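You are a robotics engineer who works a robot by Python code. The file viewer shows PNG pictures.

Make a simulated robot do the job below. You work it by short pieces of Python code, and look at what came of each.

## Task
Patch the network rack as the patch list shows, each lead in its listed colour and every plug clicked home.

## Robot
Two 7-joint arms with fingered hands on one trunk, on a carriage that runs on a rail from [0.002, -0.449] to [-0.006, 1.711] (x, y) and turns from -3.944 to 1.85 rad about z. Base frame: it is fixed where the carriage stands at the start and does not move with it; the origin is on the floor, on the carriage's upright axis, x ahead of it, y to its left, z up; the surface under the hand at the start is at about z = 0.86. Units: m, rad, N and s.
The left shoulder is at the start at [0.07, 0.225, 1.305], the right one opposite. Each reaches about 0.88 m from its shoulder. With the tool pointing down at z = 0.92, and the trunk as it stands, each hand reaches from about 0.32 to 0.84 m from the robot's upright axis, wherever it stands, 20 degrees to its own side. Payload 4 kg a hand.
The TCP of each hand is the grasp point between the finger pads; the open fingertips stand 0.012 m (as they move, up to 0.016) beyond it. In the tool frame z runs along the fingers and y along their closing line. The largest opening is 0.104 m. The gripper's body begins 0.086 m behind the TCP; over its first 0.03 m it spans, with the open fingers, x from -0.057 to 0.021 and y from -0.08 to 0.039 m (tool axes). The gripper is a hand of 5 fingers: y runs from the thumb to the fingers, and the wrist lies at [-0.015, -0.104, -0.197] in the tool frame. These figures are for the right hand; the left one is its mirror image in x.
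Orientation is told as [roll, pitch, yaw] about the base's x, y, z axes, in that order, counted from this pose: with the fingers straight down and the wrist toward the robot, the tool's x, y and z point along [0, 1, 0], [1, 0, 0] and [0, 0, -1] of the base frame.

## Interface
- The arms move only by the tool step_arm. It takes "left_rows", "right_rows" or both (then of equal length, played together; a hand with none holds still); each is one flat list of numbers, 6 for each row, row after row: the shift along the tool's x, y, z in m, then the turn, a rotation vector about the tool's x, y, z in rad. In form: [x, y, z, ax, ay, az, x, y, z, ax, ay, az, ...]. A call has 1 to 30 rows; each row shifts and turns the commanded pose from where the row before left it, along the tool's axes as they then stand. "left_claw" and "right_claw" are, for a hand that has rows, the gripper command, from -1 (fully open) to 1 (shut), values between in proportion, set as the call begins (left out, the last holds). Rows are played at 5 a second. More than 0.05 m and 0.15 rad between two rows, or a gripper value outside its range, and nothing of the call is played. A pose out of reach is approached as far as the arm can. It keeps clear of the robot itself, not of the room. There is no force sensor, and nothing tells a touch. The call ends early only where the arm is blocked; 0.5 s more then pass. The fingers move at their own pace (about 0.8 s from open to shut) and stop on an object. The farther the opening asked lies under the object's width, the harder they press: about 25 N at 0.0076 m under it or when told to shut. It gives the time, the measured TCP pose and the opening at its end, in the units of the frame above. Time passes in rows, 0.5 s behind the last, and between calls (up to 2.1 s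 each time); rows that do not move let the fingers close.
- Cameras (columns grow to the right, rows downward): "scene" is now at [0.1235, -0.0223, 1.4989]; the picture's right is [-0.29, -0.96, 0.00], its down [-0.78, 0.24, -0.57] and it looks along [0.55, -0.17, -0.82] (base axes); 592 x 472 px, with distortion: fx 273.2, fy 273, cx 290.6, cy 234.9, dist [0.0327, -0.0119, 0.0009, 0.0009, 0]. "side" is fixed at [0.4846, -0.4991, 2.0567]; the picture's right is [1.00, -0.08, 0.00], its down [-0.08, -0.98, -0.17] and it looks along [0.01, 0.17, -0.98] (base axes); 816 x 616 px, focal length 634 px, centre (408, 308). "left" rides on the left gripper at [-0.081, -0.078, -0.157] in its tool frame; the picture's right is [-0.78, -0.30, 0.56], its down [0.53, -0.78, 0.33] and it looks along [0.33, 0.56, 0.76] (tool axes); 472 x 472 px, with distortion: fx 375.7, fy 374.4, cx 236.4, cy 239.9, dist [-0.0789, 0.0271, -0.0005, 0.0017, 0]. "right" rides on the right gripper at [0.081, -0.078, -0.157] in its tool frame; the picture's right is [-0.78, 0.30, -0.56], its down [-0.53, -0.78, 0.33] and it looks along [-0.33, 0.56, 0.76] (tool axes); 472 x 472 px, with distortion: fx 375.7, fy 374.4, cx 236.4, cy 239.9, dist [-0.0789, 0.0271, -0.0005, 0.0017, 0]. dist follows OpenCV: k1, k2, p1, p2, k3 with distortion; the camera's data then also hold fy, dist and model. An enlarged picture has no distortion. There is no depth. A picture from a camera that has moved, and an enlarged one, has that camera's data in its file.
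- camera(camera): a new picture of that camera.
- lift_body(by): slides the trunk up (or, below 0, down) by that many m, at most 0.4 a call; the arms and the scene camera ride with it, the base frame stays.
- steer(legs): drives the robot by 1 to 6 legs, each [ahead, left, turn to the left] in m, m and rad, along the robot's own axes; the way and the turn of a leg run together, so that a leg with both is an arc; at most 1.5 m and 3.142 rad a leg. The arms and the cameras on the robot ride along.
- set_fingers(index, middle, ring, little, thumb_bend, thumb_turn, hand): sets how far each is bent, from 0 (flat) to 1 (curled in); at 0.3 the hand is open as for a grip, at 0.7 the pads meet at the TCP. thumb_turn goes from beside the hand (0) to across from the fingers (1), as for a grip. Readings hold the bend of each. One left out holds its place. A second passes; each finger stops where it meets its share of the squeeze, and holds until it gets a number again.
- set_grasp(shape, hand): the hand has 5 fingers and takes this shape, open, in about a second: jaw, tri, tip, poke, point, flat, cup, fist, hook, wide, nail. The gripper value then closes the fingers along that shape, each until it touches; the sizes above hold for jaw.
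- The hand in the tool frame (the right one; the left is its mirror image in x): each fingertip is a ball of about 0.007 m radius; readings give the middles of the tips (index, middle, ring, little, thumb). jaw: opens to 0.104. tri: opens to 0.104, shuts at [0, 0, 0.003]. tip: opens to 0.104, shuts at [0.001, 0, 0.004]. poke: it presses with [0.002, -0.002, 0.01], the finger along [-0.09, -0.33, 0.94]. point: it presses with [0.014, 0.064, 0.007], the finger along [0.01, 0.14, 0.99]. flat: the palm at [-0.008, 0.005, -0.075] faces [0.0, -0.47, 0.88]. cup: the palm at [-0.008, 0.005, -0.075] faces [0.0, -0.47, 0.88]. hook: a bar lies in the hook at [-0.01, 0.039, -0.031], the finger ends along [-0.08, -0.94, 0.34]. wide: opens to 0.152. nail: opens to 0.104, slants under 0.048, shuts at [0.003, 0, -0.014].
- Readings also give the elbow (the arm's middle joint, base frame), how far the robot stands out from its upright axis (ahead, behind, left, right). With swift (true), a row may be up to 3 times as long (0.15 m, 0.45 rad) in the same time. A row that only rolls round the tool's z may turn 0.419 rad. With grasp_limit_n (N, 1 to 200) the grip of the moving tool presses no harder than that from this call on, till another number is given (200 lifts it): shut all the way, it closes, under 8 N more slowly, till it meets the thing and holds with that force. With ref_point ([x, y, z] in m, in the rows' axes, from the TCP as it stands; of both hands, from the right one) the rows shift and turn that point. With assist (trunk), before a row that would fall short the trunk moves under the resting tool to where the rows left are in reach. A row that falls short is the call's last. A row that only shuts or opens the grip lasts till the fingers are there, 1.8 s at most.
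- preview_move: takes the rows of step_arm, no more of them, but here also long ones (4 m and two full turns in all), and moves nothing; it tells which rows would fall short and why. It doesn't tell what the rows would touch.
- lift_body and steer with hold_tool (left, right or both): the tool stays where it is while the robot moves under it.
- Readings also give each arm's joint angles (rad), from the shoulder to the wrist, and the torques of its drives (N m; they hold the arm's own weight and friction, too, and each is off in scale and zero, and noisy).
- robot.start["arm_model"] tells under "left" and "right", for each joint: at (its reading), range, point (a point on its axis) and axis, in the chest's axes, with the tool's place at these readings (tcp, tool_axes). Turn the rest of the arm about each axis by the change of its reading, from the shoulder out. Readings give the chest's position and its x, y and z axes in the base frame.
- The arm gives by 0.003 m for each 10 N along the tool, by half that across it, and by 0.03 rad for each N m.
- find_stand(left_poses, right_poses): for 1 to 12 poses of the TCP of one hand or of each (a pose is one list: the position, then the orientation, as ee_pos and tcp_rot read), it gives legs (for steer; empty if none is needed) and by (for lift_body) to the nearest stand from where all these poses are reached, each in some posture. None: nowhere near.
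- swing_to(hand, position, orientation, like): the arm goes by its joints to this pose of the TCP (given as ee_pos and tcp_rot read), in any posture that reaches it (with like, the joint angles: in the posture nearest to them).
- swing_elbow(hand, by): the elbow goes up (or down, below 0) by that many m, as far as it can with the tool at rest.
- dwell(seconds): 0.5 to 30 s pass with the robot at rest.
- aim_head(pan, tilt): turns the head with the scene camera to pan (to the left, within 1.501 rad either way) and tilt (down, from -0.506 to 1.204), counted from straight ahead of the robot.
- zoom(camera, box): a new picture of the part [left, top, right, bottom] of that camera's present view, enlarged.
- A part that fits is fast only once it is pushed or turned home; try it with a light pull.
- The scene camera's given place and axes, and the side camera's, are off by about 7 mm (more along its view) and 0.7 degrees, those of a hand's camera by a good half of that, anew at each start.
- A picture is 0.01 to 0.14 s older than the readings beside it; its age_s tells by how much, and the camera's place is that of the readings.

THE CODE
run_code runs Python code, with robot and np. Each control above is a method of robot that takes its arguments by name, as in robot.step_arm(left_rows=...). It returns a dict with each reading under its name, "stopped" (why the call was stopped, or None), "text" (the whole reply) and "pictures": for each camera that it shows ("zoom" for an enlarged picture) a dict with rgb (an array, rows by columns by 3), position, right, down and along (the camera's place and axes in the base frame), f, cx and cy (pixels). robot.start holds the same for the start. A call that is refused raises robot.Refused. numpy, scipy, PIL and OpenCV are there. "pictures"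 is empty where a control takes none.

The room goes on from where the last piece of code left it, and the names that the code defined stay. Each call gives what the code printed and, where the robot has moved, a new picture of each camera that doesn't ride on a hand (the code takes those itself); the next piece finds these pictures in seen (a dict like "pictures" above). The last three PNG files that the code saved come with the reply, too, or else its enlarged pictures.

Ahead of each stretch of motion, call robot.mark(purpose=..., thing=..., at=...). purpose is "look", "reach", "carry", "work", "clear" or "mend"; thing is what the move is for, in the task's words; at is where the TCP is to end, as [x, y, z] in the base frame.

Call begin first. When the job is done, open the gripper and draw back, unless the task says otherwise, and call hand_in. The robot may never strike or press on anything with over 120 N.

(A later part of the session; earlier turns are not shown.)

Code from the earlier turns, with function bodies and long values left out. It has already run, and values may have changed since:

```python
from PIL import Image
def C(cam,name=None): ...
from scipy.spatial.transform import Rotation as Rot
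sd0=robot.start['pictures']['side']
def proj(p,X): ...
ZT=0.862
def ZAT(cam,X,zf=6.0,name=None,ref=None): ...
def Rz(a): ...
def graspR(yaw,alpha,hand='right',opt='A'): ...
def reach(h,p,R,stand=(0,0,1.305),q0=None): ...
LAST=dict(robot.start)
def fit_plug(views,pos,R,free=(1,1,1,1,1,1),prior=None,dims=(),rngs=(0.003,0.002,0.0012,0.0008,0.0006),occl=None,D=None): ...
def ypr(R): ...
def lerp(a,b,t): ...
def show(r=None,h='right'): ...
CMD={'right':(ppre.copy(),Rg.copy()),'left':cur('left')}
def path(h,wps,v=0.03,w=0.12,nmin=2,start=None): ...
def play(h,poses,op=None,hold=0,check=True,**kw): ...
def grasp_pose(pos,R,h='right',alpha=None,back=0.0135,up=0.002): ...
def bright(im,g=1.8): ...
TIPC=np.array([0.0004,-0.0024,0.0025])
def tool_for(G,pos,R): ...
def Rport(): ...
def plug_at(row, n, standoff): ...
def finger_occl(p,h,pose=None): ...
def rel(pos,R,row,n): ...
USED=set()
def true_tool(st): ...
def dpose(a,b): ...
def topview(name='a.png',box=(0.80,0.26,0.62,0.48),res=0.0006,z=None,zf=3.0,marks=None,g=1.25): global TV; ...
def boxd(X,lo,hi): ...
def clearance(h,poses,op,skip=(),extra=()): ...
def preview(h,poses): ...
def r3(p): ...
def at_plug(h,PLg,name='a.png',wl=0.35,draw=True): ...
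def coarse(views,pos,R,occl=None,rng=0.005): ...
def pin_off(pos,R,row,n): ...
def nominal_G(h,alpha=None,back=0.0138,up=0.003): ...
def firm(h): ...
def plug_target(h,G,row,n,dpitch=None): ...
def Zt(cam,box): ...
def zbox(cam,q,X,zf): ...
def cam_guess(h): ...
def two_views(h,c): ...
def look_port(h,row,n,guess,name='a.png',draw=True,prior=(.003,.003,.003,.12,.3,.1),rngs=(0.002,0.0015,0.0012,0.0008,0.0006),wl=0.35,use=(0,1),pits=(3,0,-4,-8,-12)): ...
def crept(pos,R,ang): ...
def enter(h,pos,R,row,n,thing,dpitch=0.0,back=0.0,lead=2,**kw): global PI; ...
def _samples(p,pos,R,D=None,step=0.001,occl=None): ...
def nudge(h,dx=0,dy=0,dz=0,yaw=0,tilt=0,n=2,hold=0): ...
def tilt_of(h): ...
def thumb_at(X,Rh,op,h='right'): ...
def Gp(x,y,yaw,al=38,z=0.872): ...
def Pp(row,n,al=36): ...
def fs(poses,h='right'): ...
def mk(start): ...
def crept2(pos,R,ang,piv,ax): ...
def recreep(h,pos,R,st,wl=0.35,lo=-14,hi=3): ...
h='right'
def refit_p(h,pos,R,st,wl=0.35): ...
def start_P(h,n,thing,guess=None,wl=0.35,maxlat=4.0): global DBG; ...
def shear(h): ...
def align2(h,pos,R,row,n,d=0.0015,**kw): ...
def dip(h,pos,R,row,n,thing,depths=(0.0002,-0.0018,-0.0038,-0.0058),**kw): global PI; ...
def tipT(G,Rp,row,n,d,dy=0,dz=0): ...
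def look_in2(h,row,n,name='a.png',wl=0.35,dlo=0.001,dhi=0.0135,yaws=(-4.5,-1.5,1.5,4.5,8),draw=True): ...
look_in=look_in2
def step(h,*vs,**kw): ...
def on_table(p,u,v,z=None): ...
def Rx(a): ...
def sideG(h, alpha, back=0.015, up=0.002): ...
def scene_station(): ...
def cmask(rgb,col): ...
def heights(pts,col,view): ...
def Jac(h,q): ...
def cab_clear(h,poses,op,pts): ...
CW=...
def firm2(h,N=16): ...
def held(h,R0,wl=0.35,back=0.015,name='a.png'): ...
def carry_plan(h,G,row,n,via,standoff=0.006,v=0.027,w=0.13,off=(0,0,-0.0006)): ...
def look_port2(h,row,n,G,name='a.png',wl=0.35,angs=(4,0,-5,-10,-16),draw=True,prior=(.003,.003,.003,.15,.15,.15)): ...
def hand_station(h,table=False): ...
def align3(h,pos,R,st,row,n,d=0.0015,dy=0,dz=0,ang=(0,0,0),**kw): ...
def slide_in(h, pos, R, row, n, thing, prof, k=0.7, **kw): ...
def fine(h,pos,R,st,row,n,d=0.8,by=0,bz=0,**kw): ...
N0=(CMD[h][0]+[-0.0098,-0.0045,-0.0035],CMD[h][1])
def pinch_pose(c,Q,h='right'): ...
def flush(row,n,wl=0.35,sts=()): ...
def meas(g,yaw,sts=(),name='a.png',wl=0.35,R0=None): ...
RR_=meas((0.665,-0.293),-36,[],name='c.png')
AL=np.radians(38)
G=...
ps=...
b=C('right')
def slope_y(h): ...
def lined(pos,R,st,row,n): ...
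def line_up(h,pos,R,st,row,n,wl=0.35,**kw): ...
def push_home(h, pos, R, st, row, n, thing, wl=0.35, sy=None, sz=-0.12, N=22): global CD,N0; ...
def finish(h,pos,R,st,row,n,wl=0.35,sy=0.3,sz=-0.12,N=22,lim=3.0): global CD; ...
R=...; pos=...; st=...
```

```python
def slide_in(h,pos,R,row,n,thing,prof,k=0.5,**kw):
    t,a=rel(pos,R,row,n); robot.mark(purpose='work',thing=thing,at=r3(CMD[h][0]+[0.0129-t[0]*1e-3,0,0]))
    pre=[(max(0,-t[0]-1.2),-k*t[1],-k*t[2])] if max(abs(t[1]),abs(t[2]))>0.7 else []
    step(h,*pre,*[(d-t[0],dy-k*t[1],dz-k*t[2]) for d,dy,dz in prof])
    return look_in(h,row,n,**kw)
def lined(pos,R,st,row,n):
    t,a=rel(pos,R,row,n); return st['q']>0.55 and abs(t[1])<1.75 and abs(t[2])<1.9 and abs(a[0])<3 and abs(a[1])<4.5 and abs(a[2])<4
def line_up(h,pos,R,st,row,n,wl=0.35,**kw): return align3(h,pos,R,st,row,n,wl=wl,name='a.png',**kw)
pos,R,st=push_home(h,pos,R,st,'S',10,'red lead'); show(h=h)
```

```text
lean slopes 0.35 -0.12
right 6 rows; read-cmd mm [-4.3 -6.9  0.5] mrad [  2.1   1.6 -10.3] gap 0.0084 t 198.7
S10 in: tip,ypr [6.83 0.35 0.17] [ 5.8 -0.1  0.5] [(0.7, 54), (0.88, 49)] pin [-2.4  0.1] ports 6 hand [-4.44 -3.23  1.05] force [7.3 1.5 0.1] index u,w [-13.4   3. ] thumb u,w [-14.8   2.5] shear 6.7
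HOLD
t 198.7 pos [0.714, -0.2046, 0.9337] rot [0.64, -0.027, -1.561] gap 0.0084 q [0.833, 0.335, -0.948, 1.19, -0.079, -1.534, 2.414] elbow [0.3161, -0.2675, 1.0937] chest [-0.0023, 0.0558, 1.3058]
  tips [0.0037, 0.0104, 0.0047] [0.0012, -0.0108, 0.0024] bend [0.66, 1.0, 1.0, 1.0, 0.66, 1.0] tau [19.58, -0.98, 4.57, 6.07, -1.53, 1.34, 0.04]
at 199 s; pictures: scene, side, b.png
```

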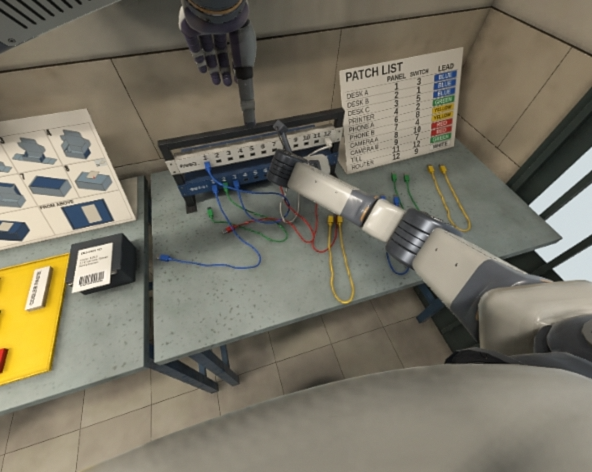

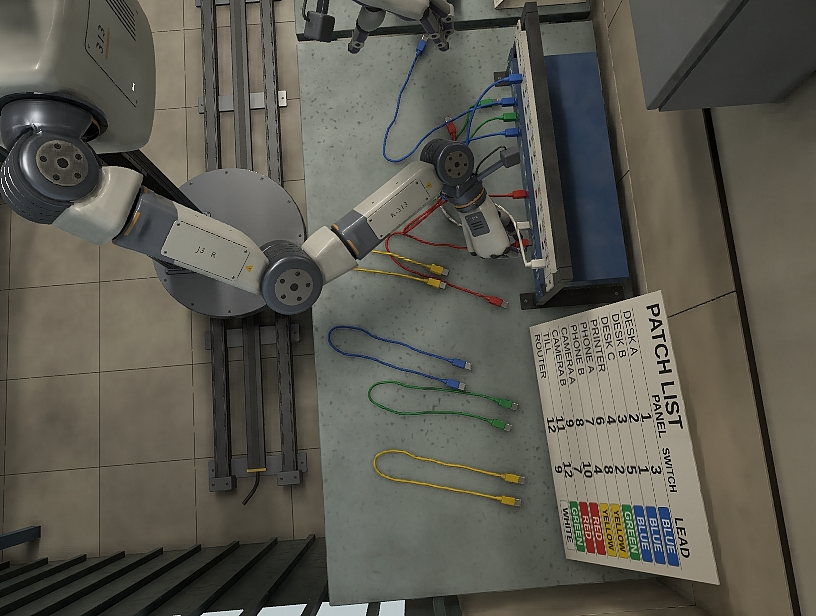

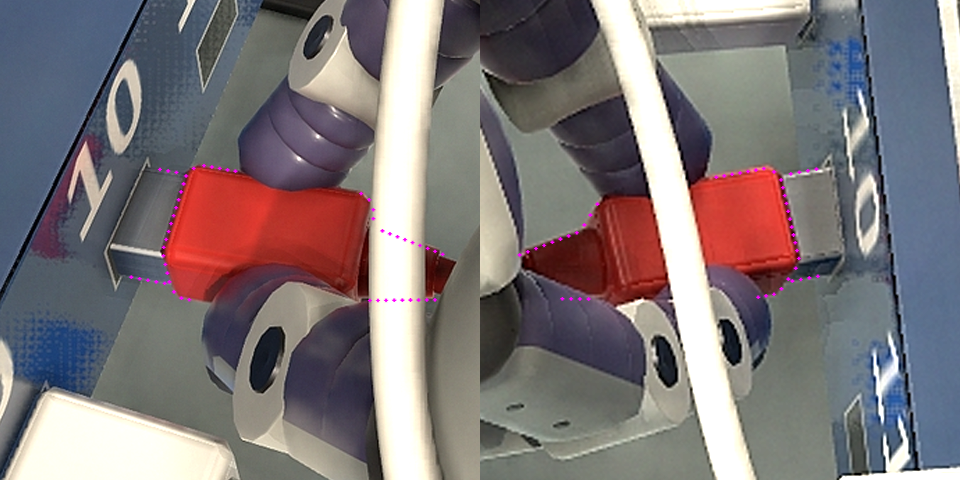

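```python
step(h,(-0.3,3.2,0),(2.0,4.0,-0.2),(4.2,4.8,-0.4),grasp_limit_n=20); CD=13.5
pos,R,st=look_in(h,'S',10,name='b.png',dlo=0.004)
pos,R,st=finish(h,pos,R,st,'S',10,sy=0.4); show(h=h)
```

```text
right 3 rows; read-cmd mm [-5.8 -6.7  0.7] mrad [ -0.9   1.6 -15.3] gap 0.0071 t 199.6
S10 in: tip,ypr [7.34 0.19 0.23] [-0.1 -2.7  1.2] [(0.73, 51), (0.85, 48)] pin [ 0.2 -1.1] ports 6 hand [-6.21 -5.11  1.29] force [ 9.6  3.8 -1.4] index u,w [-12.7   2.8] thumb u,w [-15.2   3.1] shear 2.8
right 5 rows; read-cmd mm [-8.6 -7.7  1.8] mrad [ -3.9   4.6 -17.4] gap 0.0062 t 201.0
S10 in: tip,ypr [13.07  0.34 -0.06] [ 0.9 -0.2  0.3] [(0.63, 46), (0.86, 35)] pin [-0.1 -0.1] ports 5 hand [-8.62 -5.83  1.66] force [17.2  4.8 -0.9] index u,w [-12.2   2.3] thumb u,w [-16.1   2.3] shear 8.0
t 201.0 pos [0.7231, -0.1994, 0.9356] rot [0.637, -0.033, -1.568] gap 0.0062 q [0.857, 0.3, -0.946, 1.122, -0.086, -1.517, 2.407] elbow [0.3225, -0.258, 1.1003] chest [-0.0032, 0.0551, 1.3055]
  tips [0.0003, 0.0114, 0.0049] [-0.0027, -0.0099, 0.0018] bend [0.65, 1.0, 1.0, 1.0, 0.67, 1.0] tau [23.03, -3.57, 3.86, 7.32, -1.67, 3.24, 0.07]
at 201 s; pictures: scene, side, b.png, c.png
```

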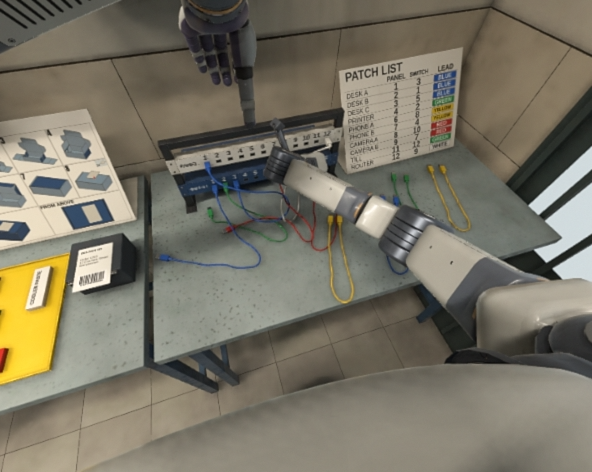

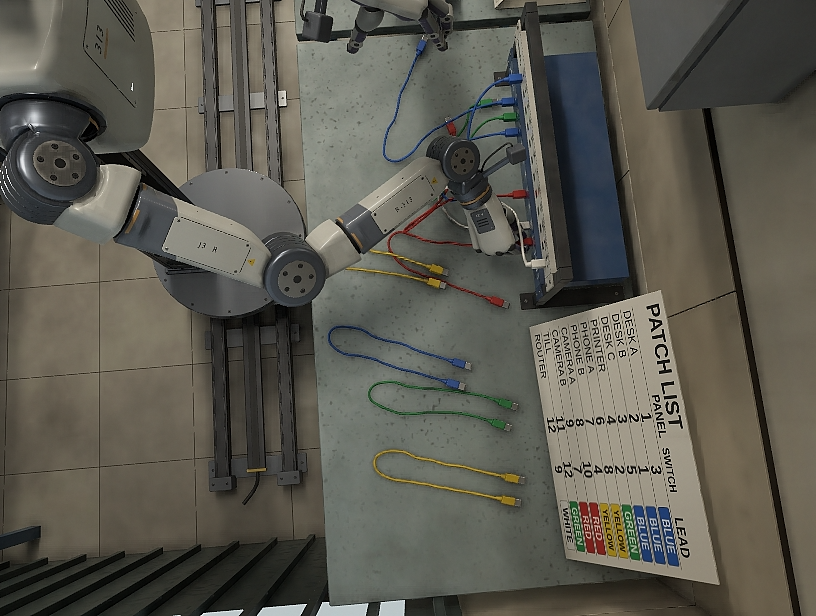

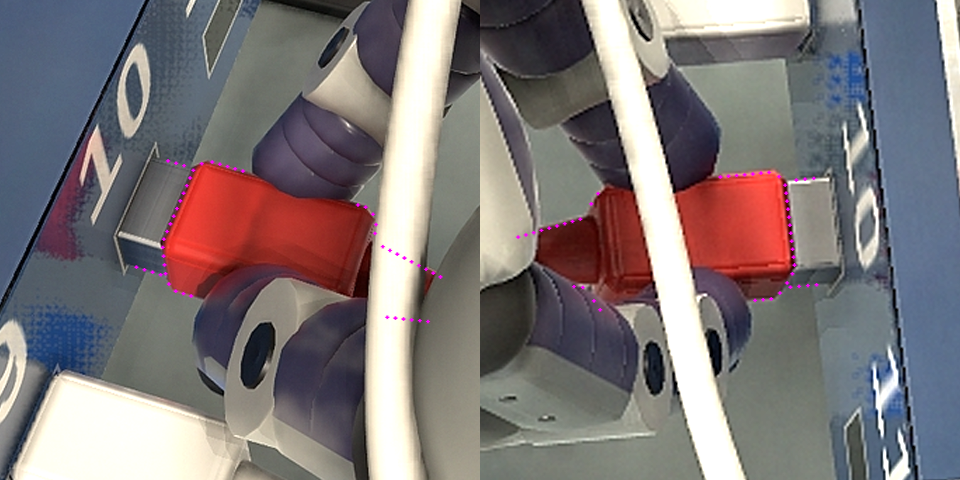

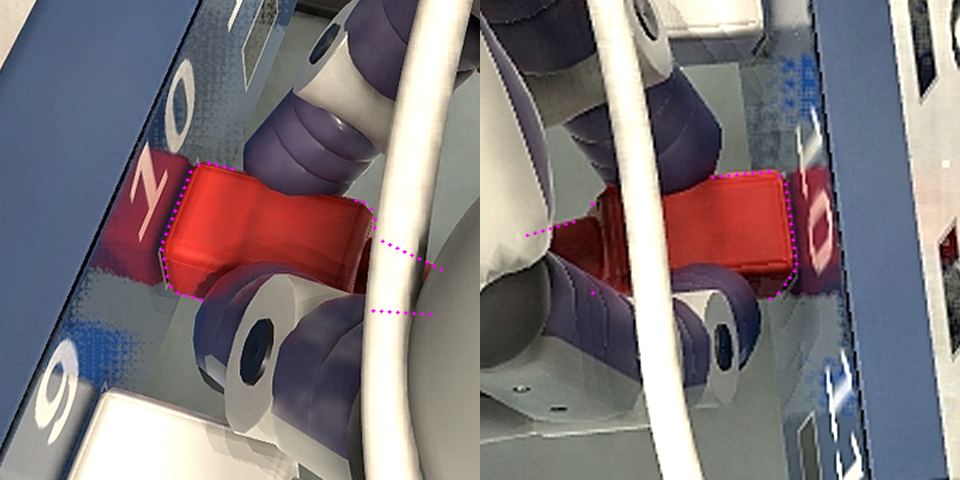

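```python
USED.add(('S',10))
def slope_y(h):
    J=Jac(h,LAST[h+'_joint angles']); Cm=0.9*J[:3]@J[:3].T; s=1 if h=='right' else -1
    return 0.95*(Cm[1,0]+s*0.28*(Cm[1,1]+0.5))/(Cm[0,0]+0.37)
print(slope_y(h),dpose(N0,CMD[h]))
topview('c.png',box=(0.72,-0.12,0.24,0.24),res=0.00027,zf=6)
YL_=meas((0.580,-0.226),-18,name='a.png'); YR_=meas((0.572,-0.250),-15,name='b.png')
print(YL_[1].T@(YR_[0]-YL_[0]))
```

```text
0.6260545213641211 (array([-9.18, -6.33,  0.2 ]), array([0., 0., 0.]))
plug [ 0.5755 -0.2273  0.8676] h 6.5 ypr [-24.5  -0.2  -3.5] [(0.9, 110)]
plug [ 0.5681 -0.2526  0.8673] h 6.2 ypr [-20.5  -0.1  -1.3] [(0.86, 112)]
[ 0.0037 -0.026  -0.0018]
at 201 s; pictures: c.png, a.png, b.png
```

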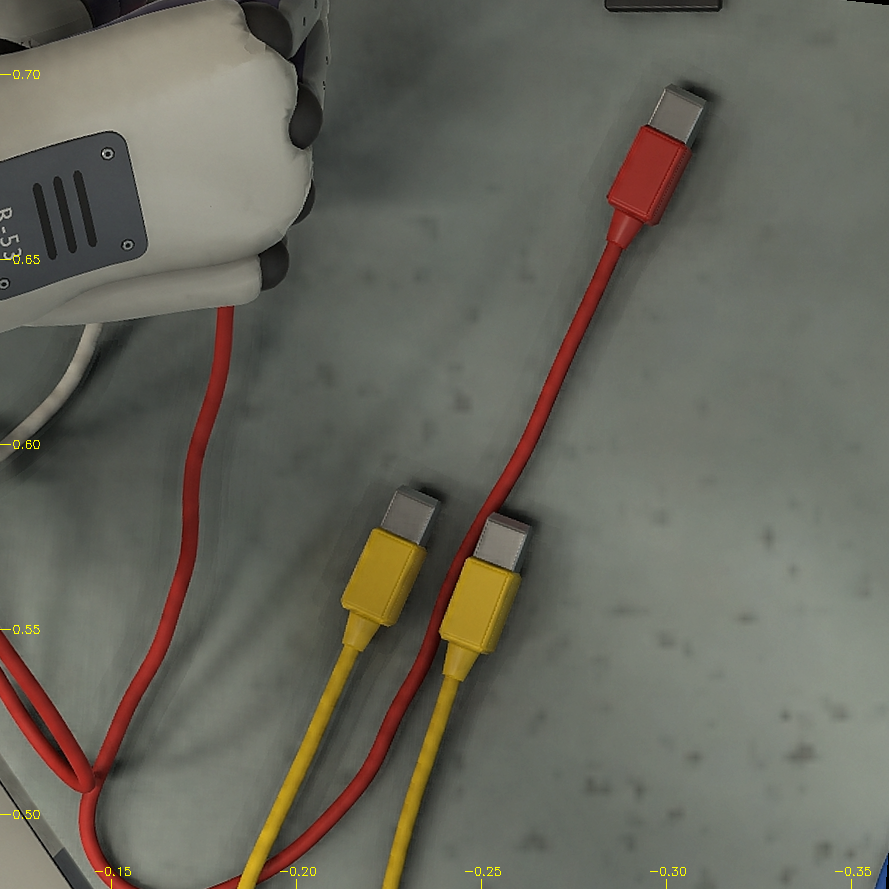

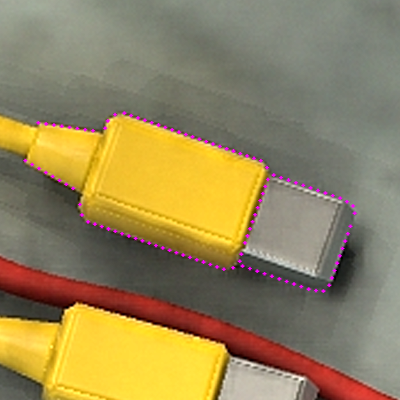

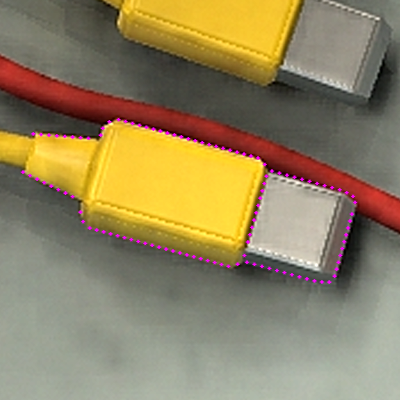

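```python
topview('c.png',box=(0.74,-0.33,0.42,0.46),res=0.0005,zf=4)
Y={}
for k,g,y in (('BL',(0.60,-0.42),-15),('BR',(0.585,-0.455),-15),('GL',(0.675,-0.495),-15),('GR',(0.66,-0.53),-15),('YL',(0.675,-0.62),-15),('YR',(0.664,-0.658),-15)):
    v_=ZAT('side',np.array([*g,ZT+0.006]),6,ref=sd0); best=None
    for yy in (-28,-18,-8):
        g2=coarse([v_],np.array([*g,ZT+0.006]),Rz(np.radians(yy)),rng=0.012); g2=on_table(v_,*proj(v_,g2)[0])
        o=fit_plug([v_],g2,Rz(np.radians(yy)),prior=(.005,.005,.0005,.03,.03,.2))
        if best is None or o[3][0][0]>best[3][0][0]: best=o
    Y[k]=(best[0],Rz(ypr(best[1])[0])); print(k,best[0],np.degrees(ypr(best[1])),best[3])
RR_=meas((0.684,-0.30),-24,name='a.png')
Gn=nominal_G(h,alpha=AL,back=0.016); Gp=nominal_G(h,alpha=np.radians(42),back=0.016)
TT={'pickYML':grasp_pose(*YL_,alpha=AL,back=0.016,up=0.003),'pickRR':grasp_pose(*RR_,alpha=np.radians(42),back=0.016,up=0.003)}
for k in Y: TT['pick'+k]=grasp_pose(*Y[k],alpha=AL,back=0.016,up=0.003)
for r_,n in (('S',8),('S',12),('P',11),('P',9),('P',8),('S',4),('S',5),('P',3),('P',7),('P',2)): TT[r_+str(n)]=tool_for(Gn if r_=='S' else Gp,*plug_at(r_,n,-0.0129))
q0=np.array(LAST['right_joint angles'])
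for k,T in TT.items():
    print(k.ljust(8),'  '.join('%5.2f'%(lambda o: o[2] if o[1]<1e-3 else -o[1]*10)(reach(h,*T,stand=(sy,0,1.305),q0=q0)) for sy in (0.0,0.056,0.1,0.14,0.18,0.24,0.32)))
```

```text
BL [ 0.6009 -0.41    0.8671] [-22.2418  -1.0119   0.919 ] [(0.96, 109)]
BR [ 0.5859 -0.447   0.8671] [-22.2424  -1.2711   0.7032] [(0.87, 109)]
GL [ 0.6793 -0.4913  0.867 ] [-24.0266  -1.3568   4.5221] [(0.89, 109)]
GR [ 0.6629 -0.5278  0.8671] [-24.2319  -1.337    2.9445] [(0.93, 109)]
YL [ 0.6772 -0.6245  0.8671] [-16.1555  -0.3559  -2.6721] [(0.93, 109)]
YR [ 0.6663 -0.6625  0.8671] [-16.3199  -0.3489  -0.909 ] [(0.94, 109)]
plug [ 0.6842 -0.2997  0.867 ] h 5.9 ypr [-26.7  -2.5   2.3] [(0.95, 112)]
pickYML   0.17   0.23   0.27   0.31   0.35   0.41   0.52
pickRR    0.28   0.34   0.39   0.43   0.49   0.58   0.60
pickBL    0.37   0.44   0.49   0.55   0.62   0.74   0.74
pickBR    0.41   0.47   0.54   0.60   0.68   0.81   0.62
pickGL    0.52   0.62   0.70   0.60   0.34  -0.32  -1.03
pickGR    0.56   0.66   0.75   0.57   0.15  -0.52  -1.22
pickYL    0.76   0.46  -0.20  -0.56  -0.91  -1.33  -1.88
pickYR    0.67   0.10  -0.44  -0.80  -1.10  -1.56  -2.21
S8        0.25   0.32   0.38   0.42   0.48   0.56   0.68
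S12       0.40   0.48   0.53   0.59   0.65   0.75   0.82
P11       0.35   0.42   0.48   0.54   0.61   0.72   0.87
P9        0.28   0.34   0.40   0.45   0.51   0.61   0.76
P8        0.24   0.31   0.36   0.41   0.47   0.56   0.70
S4        0.05   0.16   0.22   0.27   0.32   0.40   0.50
S5        0.11   0.20   0.26   0.31   0.36   0.43   0.54
P3       -0.02   0.11   0.17   0.22   0.27   0.34   0.44
P7        0.20   0.27   0.32   0.37   0.42   0.51   0.64
P2       -0.57   0.06   0.13   0.18   0.23   0.30   0.40
at 201 s; pictures: c.png, a.png
```

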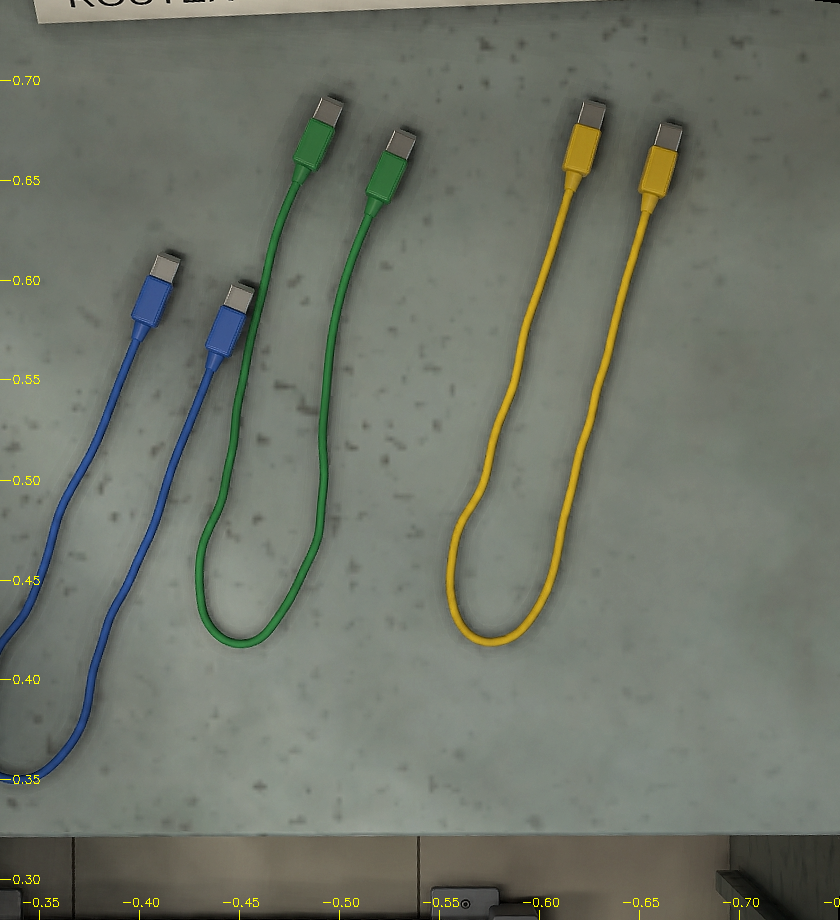

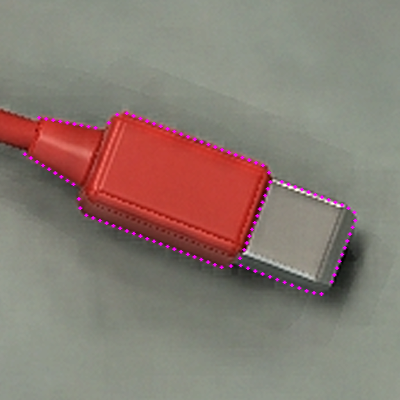

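```python
def rel_pose(PL,u,v,w,alpha,yoff=0.0,bias=(0.0016,0.001,0.0),h='right',finger=None,op=0.018):
    # pinch centre (or a fingertip) at u,v in the plug's frame, w above the plug's mid-plane
    Q=graspR(ypr(PL[1])[0]+np.radians(yoff),alpha,h); X=PL[0]+Rz(ypr(PL[1])[0])@[u,v,0]; X[2]=ZT+0.006+w
    m=np.array([1 if h=='right' else -1,1,1])
    t={None:TIPC,'index':np.array([0.0004,op/2+0.0075,0.0025]),'thumb':np.array([0.0004,-op/2-0.0075,0.0025])}[finger]*m
    return X-Q@t+np.array(bias),Q
YL_=(np.array([0.5756,-0.2272,ZT+0.006]),Rz(np.radians(-24.5))); YR_=(YR_[0],Rz(np.radians(-20.5)))
T1=rel_pose(YL_,-0.0165,-0.0135,0.0065,AL,finger='index'); T2=rel_pose(YL_,-0.0165,-0.0085,0.0028,AL,finger='index')
N1=(N0[0]+[0,-0.001,0],N0[1]); L=(N1[0]+[-0.016,-0.0005,0.013],N1[1])
ps=path(h,[pinch_pose((0.655,-0.205,0.946),lerp(L,T1,0.15)[1]),pinch_pose((0.59,-0.218,0.935),lerp(L,T1,0.75)[1]),(T1[0]+[0.002,0,0.022],T1[1]),T1],start=L,v=0.028)
print(len(ps),clearance(h,ps,0.018,extra=[YL_,YR_])); print(cab_clear(h,ps,0.018,CW))
preview(h,[N0,L]+ps+[T2])
Image.new('RGB',(8,8)).save('n.png')
```

```text
9 {'plug0': (-1.8, 8, 0), 'plug1': (1.7, 8, 1), 'table': (4.5, 8, 6), 'S9b': (9.3, 0, 6), 'S10b': (10.8, 0, 6)}
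[(-1, 2, 5), (-1, 7, -6), (-1, 7, -7), (20, 6, 11), (43, 7, -3), (57, 7, 5), (68, 9, -1), (72, 10, -9), (72, 10, 5)]
12 rows: every row is in reach
at 201 s; pictures: scene, side, n.png
```

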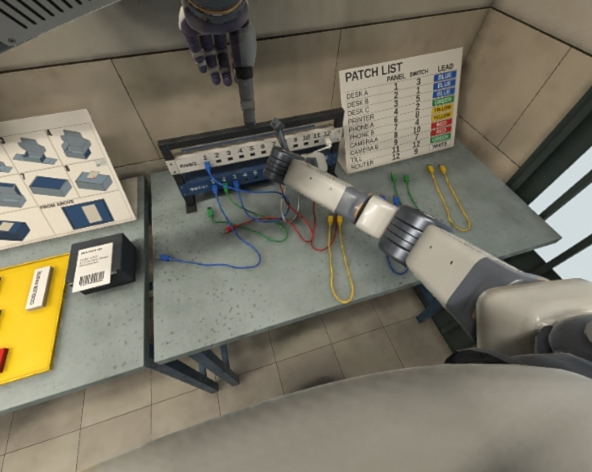

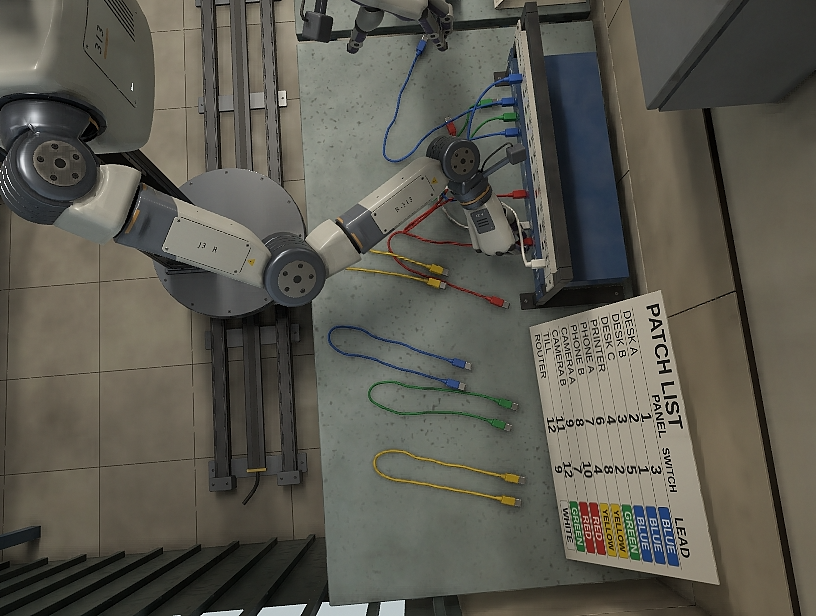

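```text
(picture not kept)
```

```python
def release(h,N0,thing,op=0.018,side=0.0,away=(-0.016,0,0.012)):
    N1=(N0[0]+[0,side,0],N0[1]); L=(N1[0]+away,N1[1]); robot.mark(purpose='clear',thing=thing,at=r3(L[0]))
    play(h,[lerp(CMD[h],N0,0.6),(N0[0]+[-0.001,0,0],N0[1])],check=False)
    play(h,[N1,lerp(N1,L,0.12),lerp(N1,L,0.55),L],op=op,check=False)
release(h,N0,'red lead',side=-0.001,away=(-0.017,-0.0005,0.011))
Th=(T1[0]+[0,0,0.009],T1[1])
ps=path(h,[pinch_pose((0.655,-0.206,0.942),lerp(L,T1,0.15)[1]),pinch_pose((0.592,-0.218,0.93),lerp(L,T1,0.75)[1]),(T1[0]+[0.002,0,0.024],T1[1]),Th],v=0.027)
robot.mark(purpose='reach',thing='yellow lead',at=r3(T2[0])); play(h,ps); show(h=h)
pos,R,st=at_plug(h,YL_,name='a.png'); T=true_tool(st)
print('index,thumb in plug frame',[np.round(R.T@(T[0]+T[1]@np.array(LAST[h+'_fingertips'][i])-pos)*1e3,1) for i in(0,4)])
a=ZAT('side',YL_[0],6,ref=sd0); Image.fromarray(bright(a['rgb'],1.3)).save('b.png')
Image.fromarray(flush('S',10)).save('c.png')
```

```text
right 2 rows; read-cmd mm [-0.4 -2.2  0.1] mrad [ 0.2 -3.4 -8.1] gap 0.0056 t 201.8
right 4 rows; read-cmd mm [-1.4 -2.4  1.2] mrad [ 2.2 -1.4 -7.2] gap 0.0176 t 203.8
right 9 rows; read-cmd mm [-1.8 -0.3 -0.1] mrad [ 5.1 -1.  -8.6] gap 0.0175 t 206.0
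t 206.0 pos [0.5599, -0.2162, 0.8842] rot [0.662, 0.005, -2.007] gap 0.0175 q [0.452, 0.283, -0.721, 1.503, -0.372, -1.95, 2.669] elbow [0.2246, -0.2515, 1.015] chest [-0.0006, 0.0566, 1.3054]
  tips [0.0003, 0.0168, 0.0038] [0.0005, -0.0171, 0.0027] bend [0.63, 0.93, 0.95, 0.96, 0.63, 1.0] tau [12.36, 0.28, 2.1, 5.44, -1.11, -0.05, -0.02]
ports 0 None | pinch centre in plug frame mm [-16.6   7.6  13.8] yaw diff 0.9 moved [-0.6 -0.6 -0. ] [(0.94, 113)] hand [-1.27 -0.06 -1.14] [ 2.8  0.4 -8.4]
index,thumb in plug frame [array([-16.3, -11.6,  13. ]), array([-16. ,  22.3,  13.5])]
S 10 [12.97  0.17  0.08] [ 0.3 -0.4  1.8] [(0.91, 79)]
at 206 s; pictures: scene, side, a.png, b.png, c.png
```

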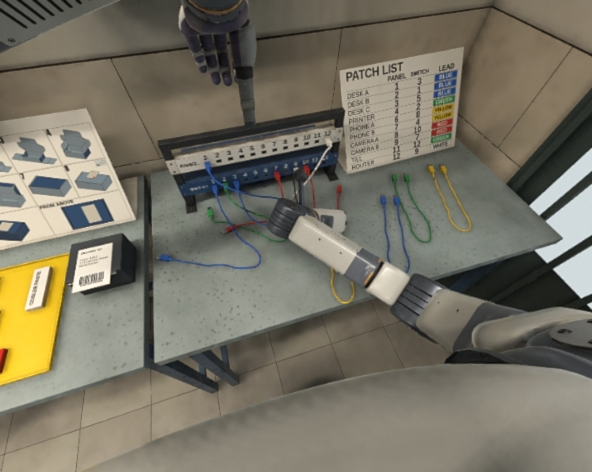

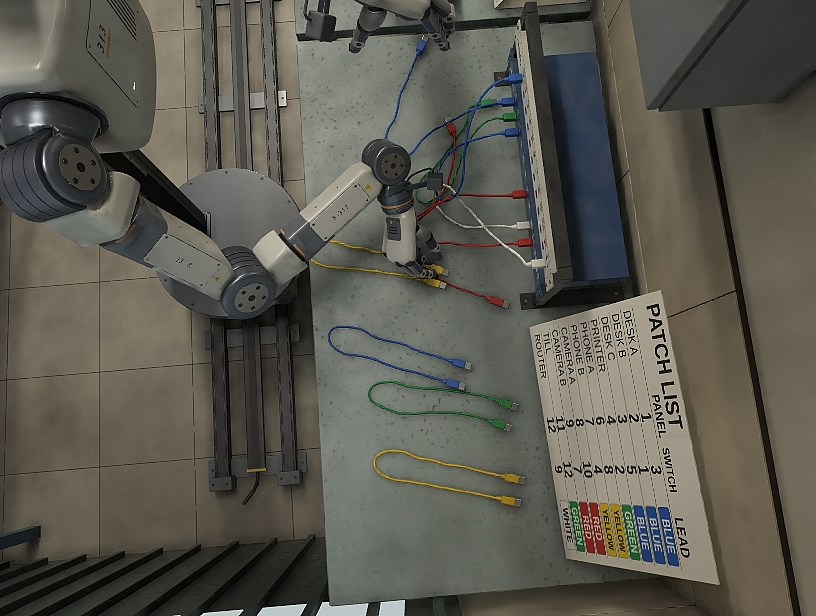

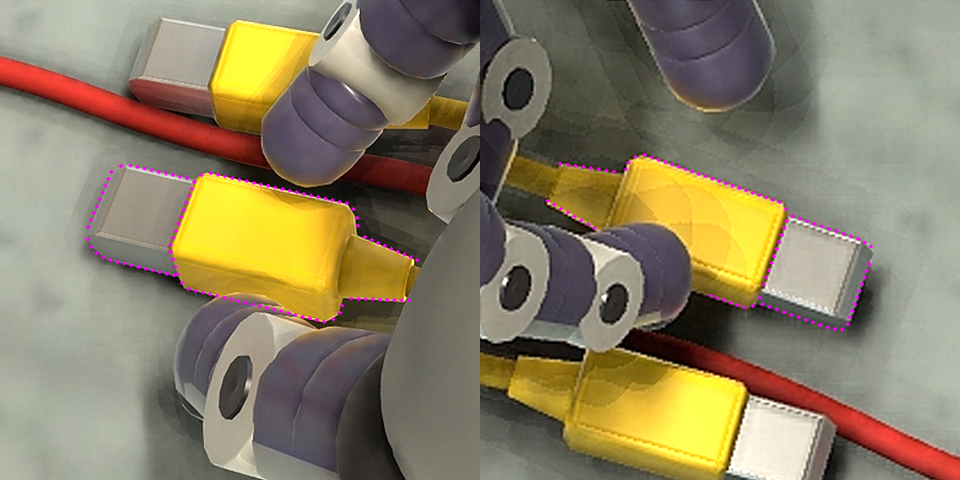

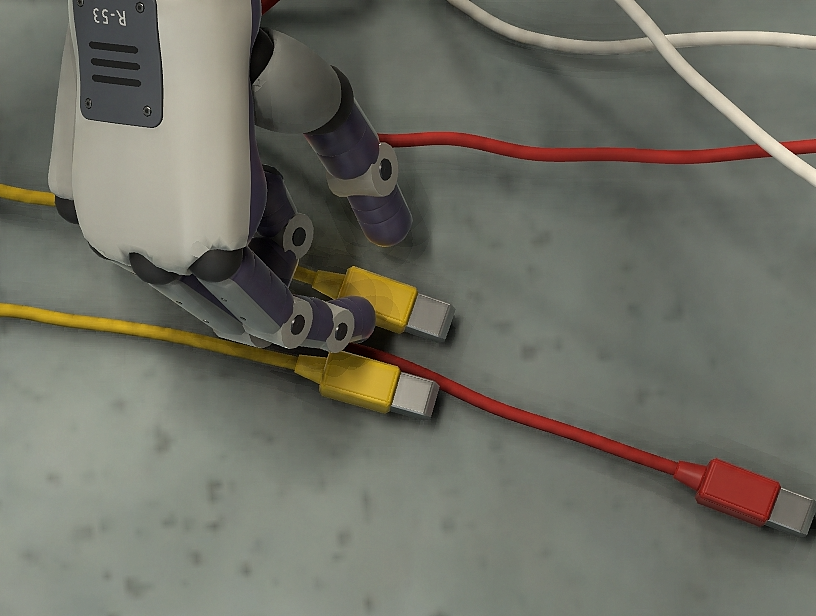

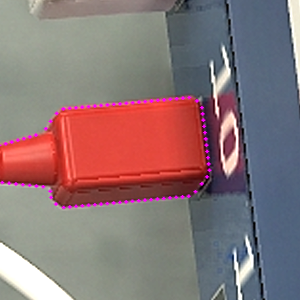

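```python
def step_pl(h,PL,*vs,**kw):
    a=CMD[h]; Q=Rz(ypr(PL[1])[0]); return play(h,[(a[0]+Q@(np.array(v)*1e-3),a[1]) for v in vs],check=False,**kw)
step_pl(h,YL_,(0,-1.2,-3),(0,-1.2,-7),(0,-1.0,-8),(0,1.5,-9.5),(0,4.0,-11.5))
show(h=h)
g=(YL_[0]+YL_[1]@[0,0.004,0],YL_[1])
a=ZAT('side',YL_[0],6,ref=sd0); Image.fromarray(bright(a['rgb'],1.3)).save('b.png')
g2=coarse([a],*g,occl=[finger_occl(a,h)]); g2=on_table(a,*proj(a,g2)[0])
pos,R,st=at_plug(h,(g2,g[1]),name='a.png')
```

```text
right 5 rows; read-cmd mm [-2.9 -1.2 -1.2] mrad [ 5.1 -1.  -8.6] gap 0.0175 t 207.4
t 207.4 pos [0.5605, -0.2134, 0.8716] rot [0.662, 0.005, -2.007] gap 0.0175 q [0.396, 0.208, -0.625, 1.47, -0.49, -1.89, 2.609] elbow [0.2129, -0.2306, 1.0029] chest [-0.0009, 0.0566, 1.3049]
  tips [0.0003, 0.0168, 0.0038] [-0.0006, -0.016, 0.0027] bend [0.62, 0.93, 0.95, 0.96, 0.63, 1.0] tau [12.02, -0.08, 1.71, 6.21, -0.84, -0.01, -0.12]
ports 0 None | pinch centre in plug frame mm [-17.6   5.3   3.9] yaw diff 3.9 moved [ 0.2 -1.2  0.5] [(0.94, 103)] hand [-2.24 -0.6   0.92] [ 5.7  1.4 -7.5]
at 207 s; pictures: scene, side, b.png, a.png
```

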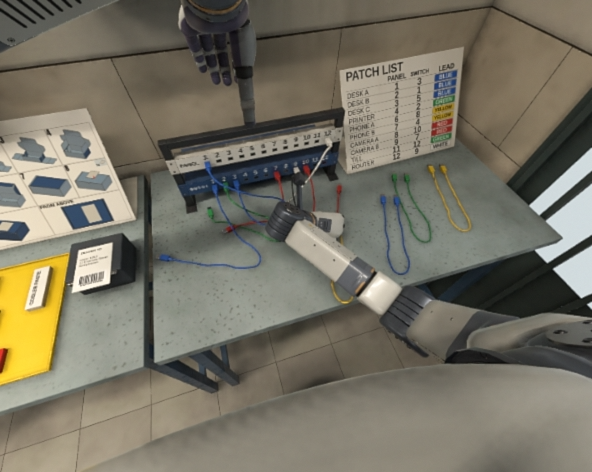

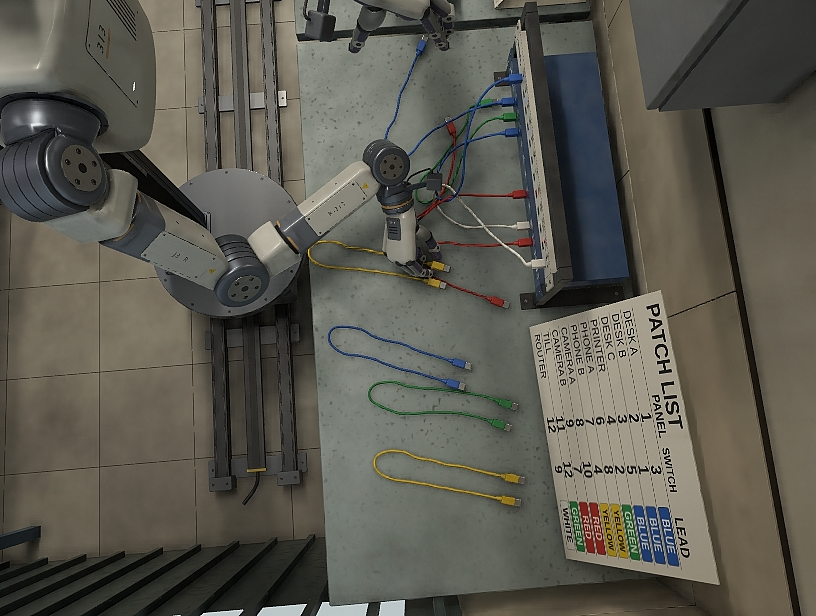

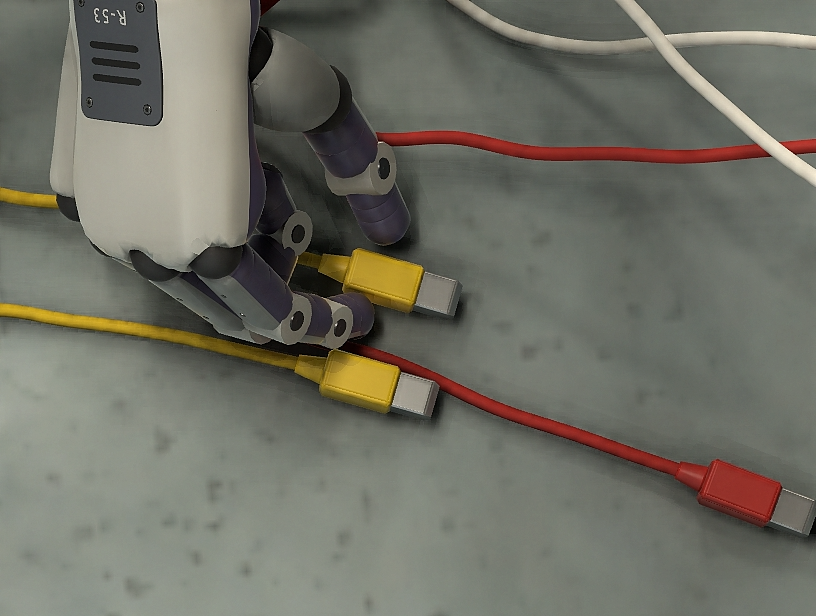

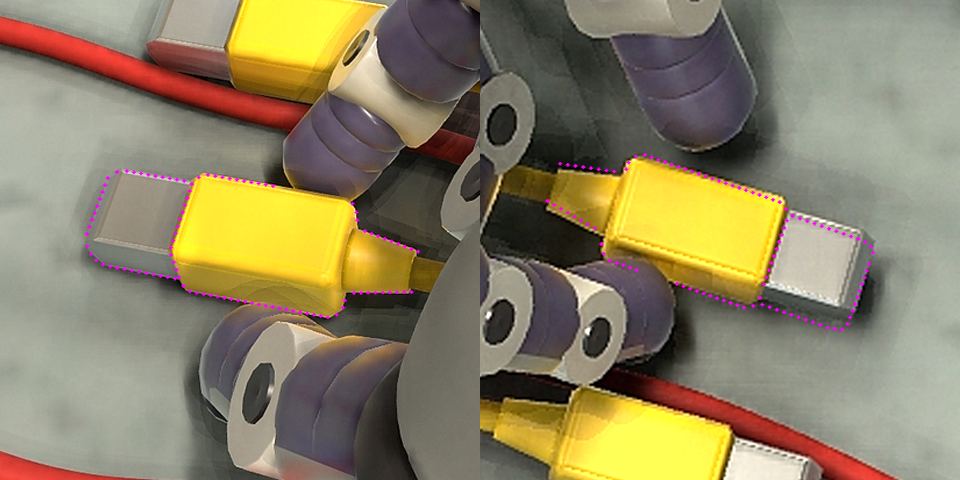

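```python
firm2(h,16); pos,R,G=held(h,Rz(np.radians(-22)),name='a.png',back=0.017)
def squareG(h,G,alpha):
    # the plug lines up with the hand once lifted: keep its pitch and its place along the pinch
    Gn=nominal_G(h,alpha=alpha); m=np.array([1 if h=='right' else -1,1,1]); c=G[1].T@(TIPC*m-G[0])
    pit=ypr(Gn[1].T@G[1])[1]; Q=Gn[1]@Rot.from_euler('y',pit*0.5).as_matrix(); c[1]=2.3e-3*(1 if h=='right' else -1)
    return TIPC*m-Q@c,Q
G2=squareG(h,G,AL)
ps=carry_plan(h,G2,'S',8,[((0.563,-0.21,0.905),0.15),((0.59,-0.175,0.965),0.6),((0.65,-0.145,0.975),0.95),((0.692,-0.137,0.95),1)],off=(0.0012,0.0006,-0.0003),v=0.026)
print(len(ps),clearance(h,ps[1:],0.008,extra=[YR_])); print(cab_clear(h,ps,0.008,CW)); preview(h,ps)
def plug_clear(G,poses,pts):
    pts=np.array(pts); s=np.r_[0,np.cumsum(np.linalg.norm(np.diff(pts,axis=0),axis=1))]; q=np.arange(0,s[-1],0.003); Cb=np.c_[[np.interp(q,s,pts[:,i]) for i in range(3)]].T
    return [round(1e3*(boxd((Cb-(p+Q@G[0]))@(Q@G[1]),[-0.024,-0.007,-0.006],[0.013,0.007,0.006]).min()-0.0025)) for p,Q in poses]
print(plug_clear(G2,ps,CW)); T=tool_for(G2,*plug_at('S',8,-0.0129)); print(clearance(h,[T],0.008))
```

```text
right 1 rows; read-cmd mm [-2.6 -1.4 -1.5] mrad [ 5.1 -1.  -8.6] gap 0.011 t 208.8
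t 208.8 pos [0.5608, -0.2136, 0.8713] rot [0.662, 0.005, -2.007] gap 0.011 q [0.398, 0.209, -0.625, 1.468, -0.49, -1.89, 2.609] elbow [0.2129, -0.2306, 1.0029] chest [-0.0006, 0.0565, 1.3049]
  tips [0.0006, 0.0105, 0.0042] [0.0004, -0.0125, 0.003] bend [0.67, 0.97, 0.99, 1.0, 0.65, 1.0] tau [12.08, -0.34, 2.05, 5.88, -0.98, -0.06, -0.11]
sep 23.0 shear 0.5
held [ 0.5795 -0.2186  0.87  ] [-20.    2.2  -0.7] [(0.93, 81), (0.9, 82)] pinch [-16.9   1.2   1. ] hand [-1.99 -0.83  0.54] ports 0
13 {'S9b': (2.9, 11, 1), 'S7b': (5.0, 11, 6), 'S7': (6.0, 11, 6), 'S9': (9.0, 11, 1)}
[(73, 10, -4), (75, 9, 6), (74, 7, 14), (65, 7, -7), (50, 6, -9), (37, 6, -21), (23, 6, -26), (15, 0, -22), (17, 0, -21), (19, 1, -21), (4, 13, -17), (-4, 13, -6), (-9, 15, 3)]
13 rows: every row is in reach
[95, 86, 74, 57, 39, 22, 10, 14, 18, 27, 40, 49, 56]
{'S9': (-2.9, 0, 1), 'S9b': (0.4, 0, 1), 'S7': (1.3, 0, 7), 'S7b': (3.1, 0, 7), 'switch': (7.6, 0, 6)}
at 209 s; pictures: scene, side, a.png
```

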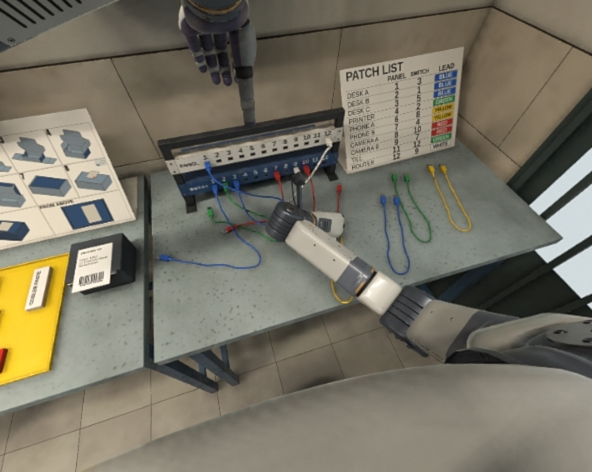

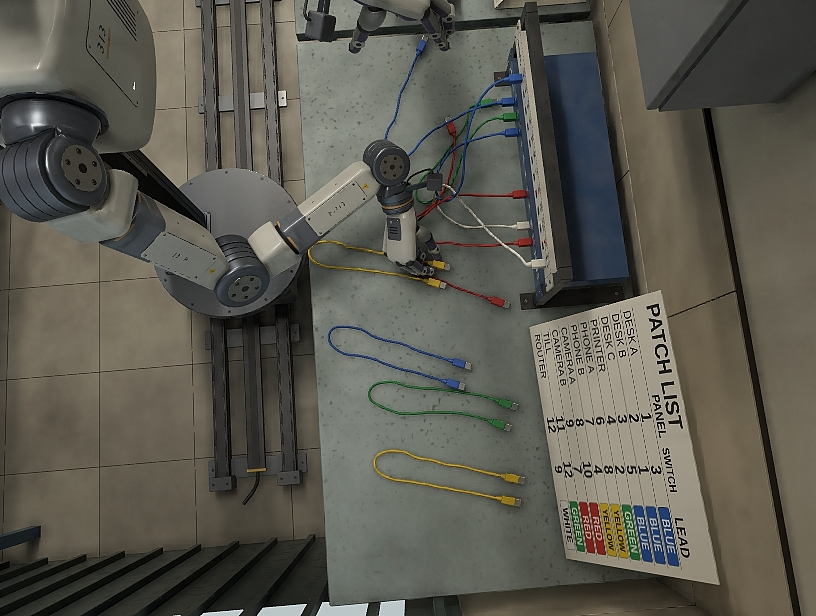

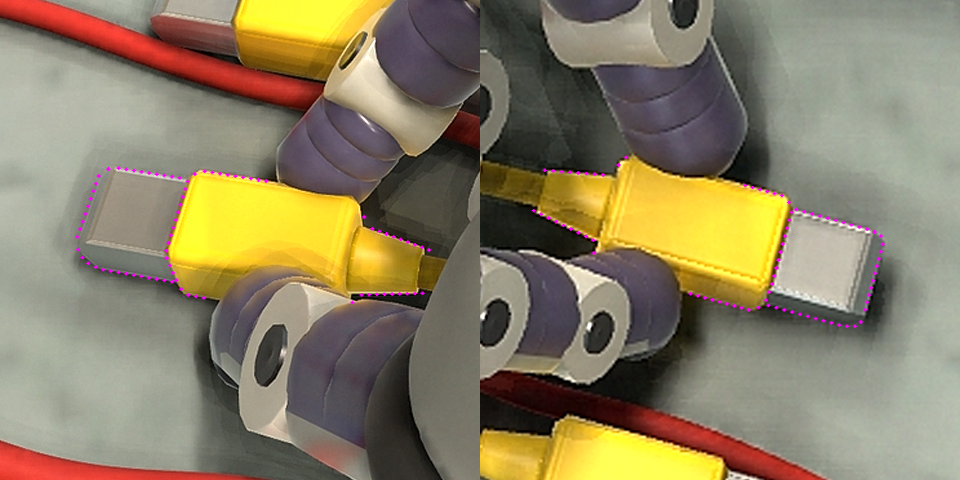

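```python
G2=nominal_G(h,alpha=AL,back=0.017)
ps=carry_plan(h,G2,'S',8,[((0.563,-0.21,0.905),0.15),((0.588,-0.175,0.968),0.6),((0.65,-0.145,0.977),0.95),((0.692,-0.136,0.95),1)],off=(0.0012,0.0006,-0.0003),v=0.026)
print(clearance(h,ps[1:],0.008)); T=tool_for(G2,*plug_at('S',8,-0.0129)); print(clearance(h,[T],0.008))
robot.mark(purpose='carry',thing='yellow lead',at=r3(ps[-1][0])); play(h,ps); show(h=h); FREE=dict(LAST)
pos,R,st=look_port2(h,'S',8,G2,angs=(3,-2,-7,-12),name='b.png')
t,a=rel(pos,R,'S',8)
if st['q']>0.6 and abs(a[1])<9 and abs(a[0])<10: pos,R,st=line_up(h,pos,R,st,'S',8,ang=(0,float(np.clip(a[1],-2,0)),0))
```

```text
{'S9b': (4.1, 11, 1), 'S7b': (5.3, 11, 6), 'S7': (6.3, 11, 6), 'S9': (9.1, 11, 0)}
{'S9': (-1.1, 0, 1), 'S9b': (2.0, 0, 1), 'S7': (2.9, 0, 6), 'S7b': (5.3, 0, 7), 'switch': (7.7, 0, 6)}
right 13 rows; read-cmd mm [-0.9 -0.4  0.1] mrad [ 3.   3.2 -6.8] gap 0.0115 t 211.9
t 211.9 pos [0.7005, -0.138, 0.9345] rot [0.66, 0.003, -1.575] gap 0.0115 q [0.679, 0.11, -0.661, 1.223, -0.403, -1.578, 2.292] elbow [0.2929, -0.1976, 1.0519] chest [-0.0011, 0.0563, 1.3048]
  tips [0.0006, 0.0105, 0.0042] [0.0046, -0.0129, 0.0025] bend [0.66, 1.0, 1.0, 1.0, 0.65, 1.0] tau [15.75, -0.62, 1.67, 6.68, -1.11, 0.24, -0.11]
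S8: ports 9 rms 0.17 | tip mm, ypr deg [-4.76 -1.81  1.79] [-5.2 -0.2  8.9] [(0.84, 76), (0.98, 85)] hand [-1.89  0.12  0.65] pinch [-19.2   1.9   1.4] shear -9.7
Traceback (most recent call last):
  File "code148", line 7, in <module>
    if st['q']>0.6 and abs(a[1])<9 and abs(a[0])<10: pos,R,st=line_up(h,pos,R,st,'S',8,ang=(0,float(np.clip(a[1],-2,0)),0))
                                                              ~~~~~~~^^^^^^^^^^^^^^^^^^^^^^^^^^^^^^^^^^^^^^^^^^^^^^^^^^^^^^
  File "code140", line 8, in line_up
    def line_up(h,pos,R,st,row,n,wl=0.35,**kw): return align3(h,pos,R,st,row,n,wl=wl,name='a.png',**kw)
                                                       ~~~~~~^^^^^^^^^^^^^^^^^^^^^^^^^^^^^^^^^^^^^^^^^^
  File "code130", line 5, in align3
    play(h,ps,check=False)
    ~~~~^^^^^^^^^^^^^^^^^^
  File "code25", line 28, in play
    r=upd(robot.step_arm(**a,**kw))
          ~~~~~~~~~~~~~~^^^^^^^^^^
Refused: row 1 steps farther than a row can; nothing moved
at 212 s; pictures: scene, side, b.png
```

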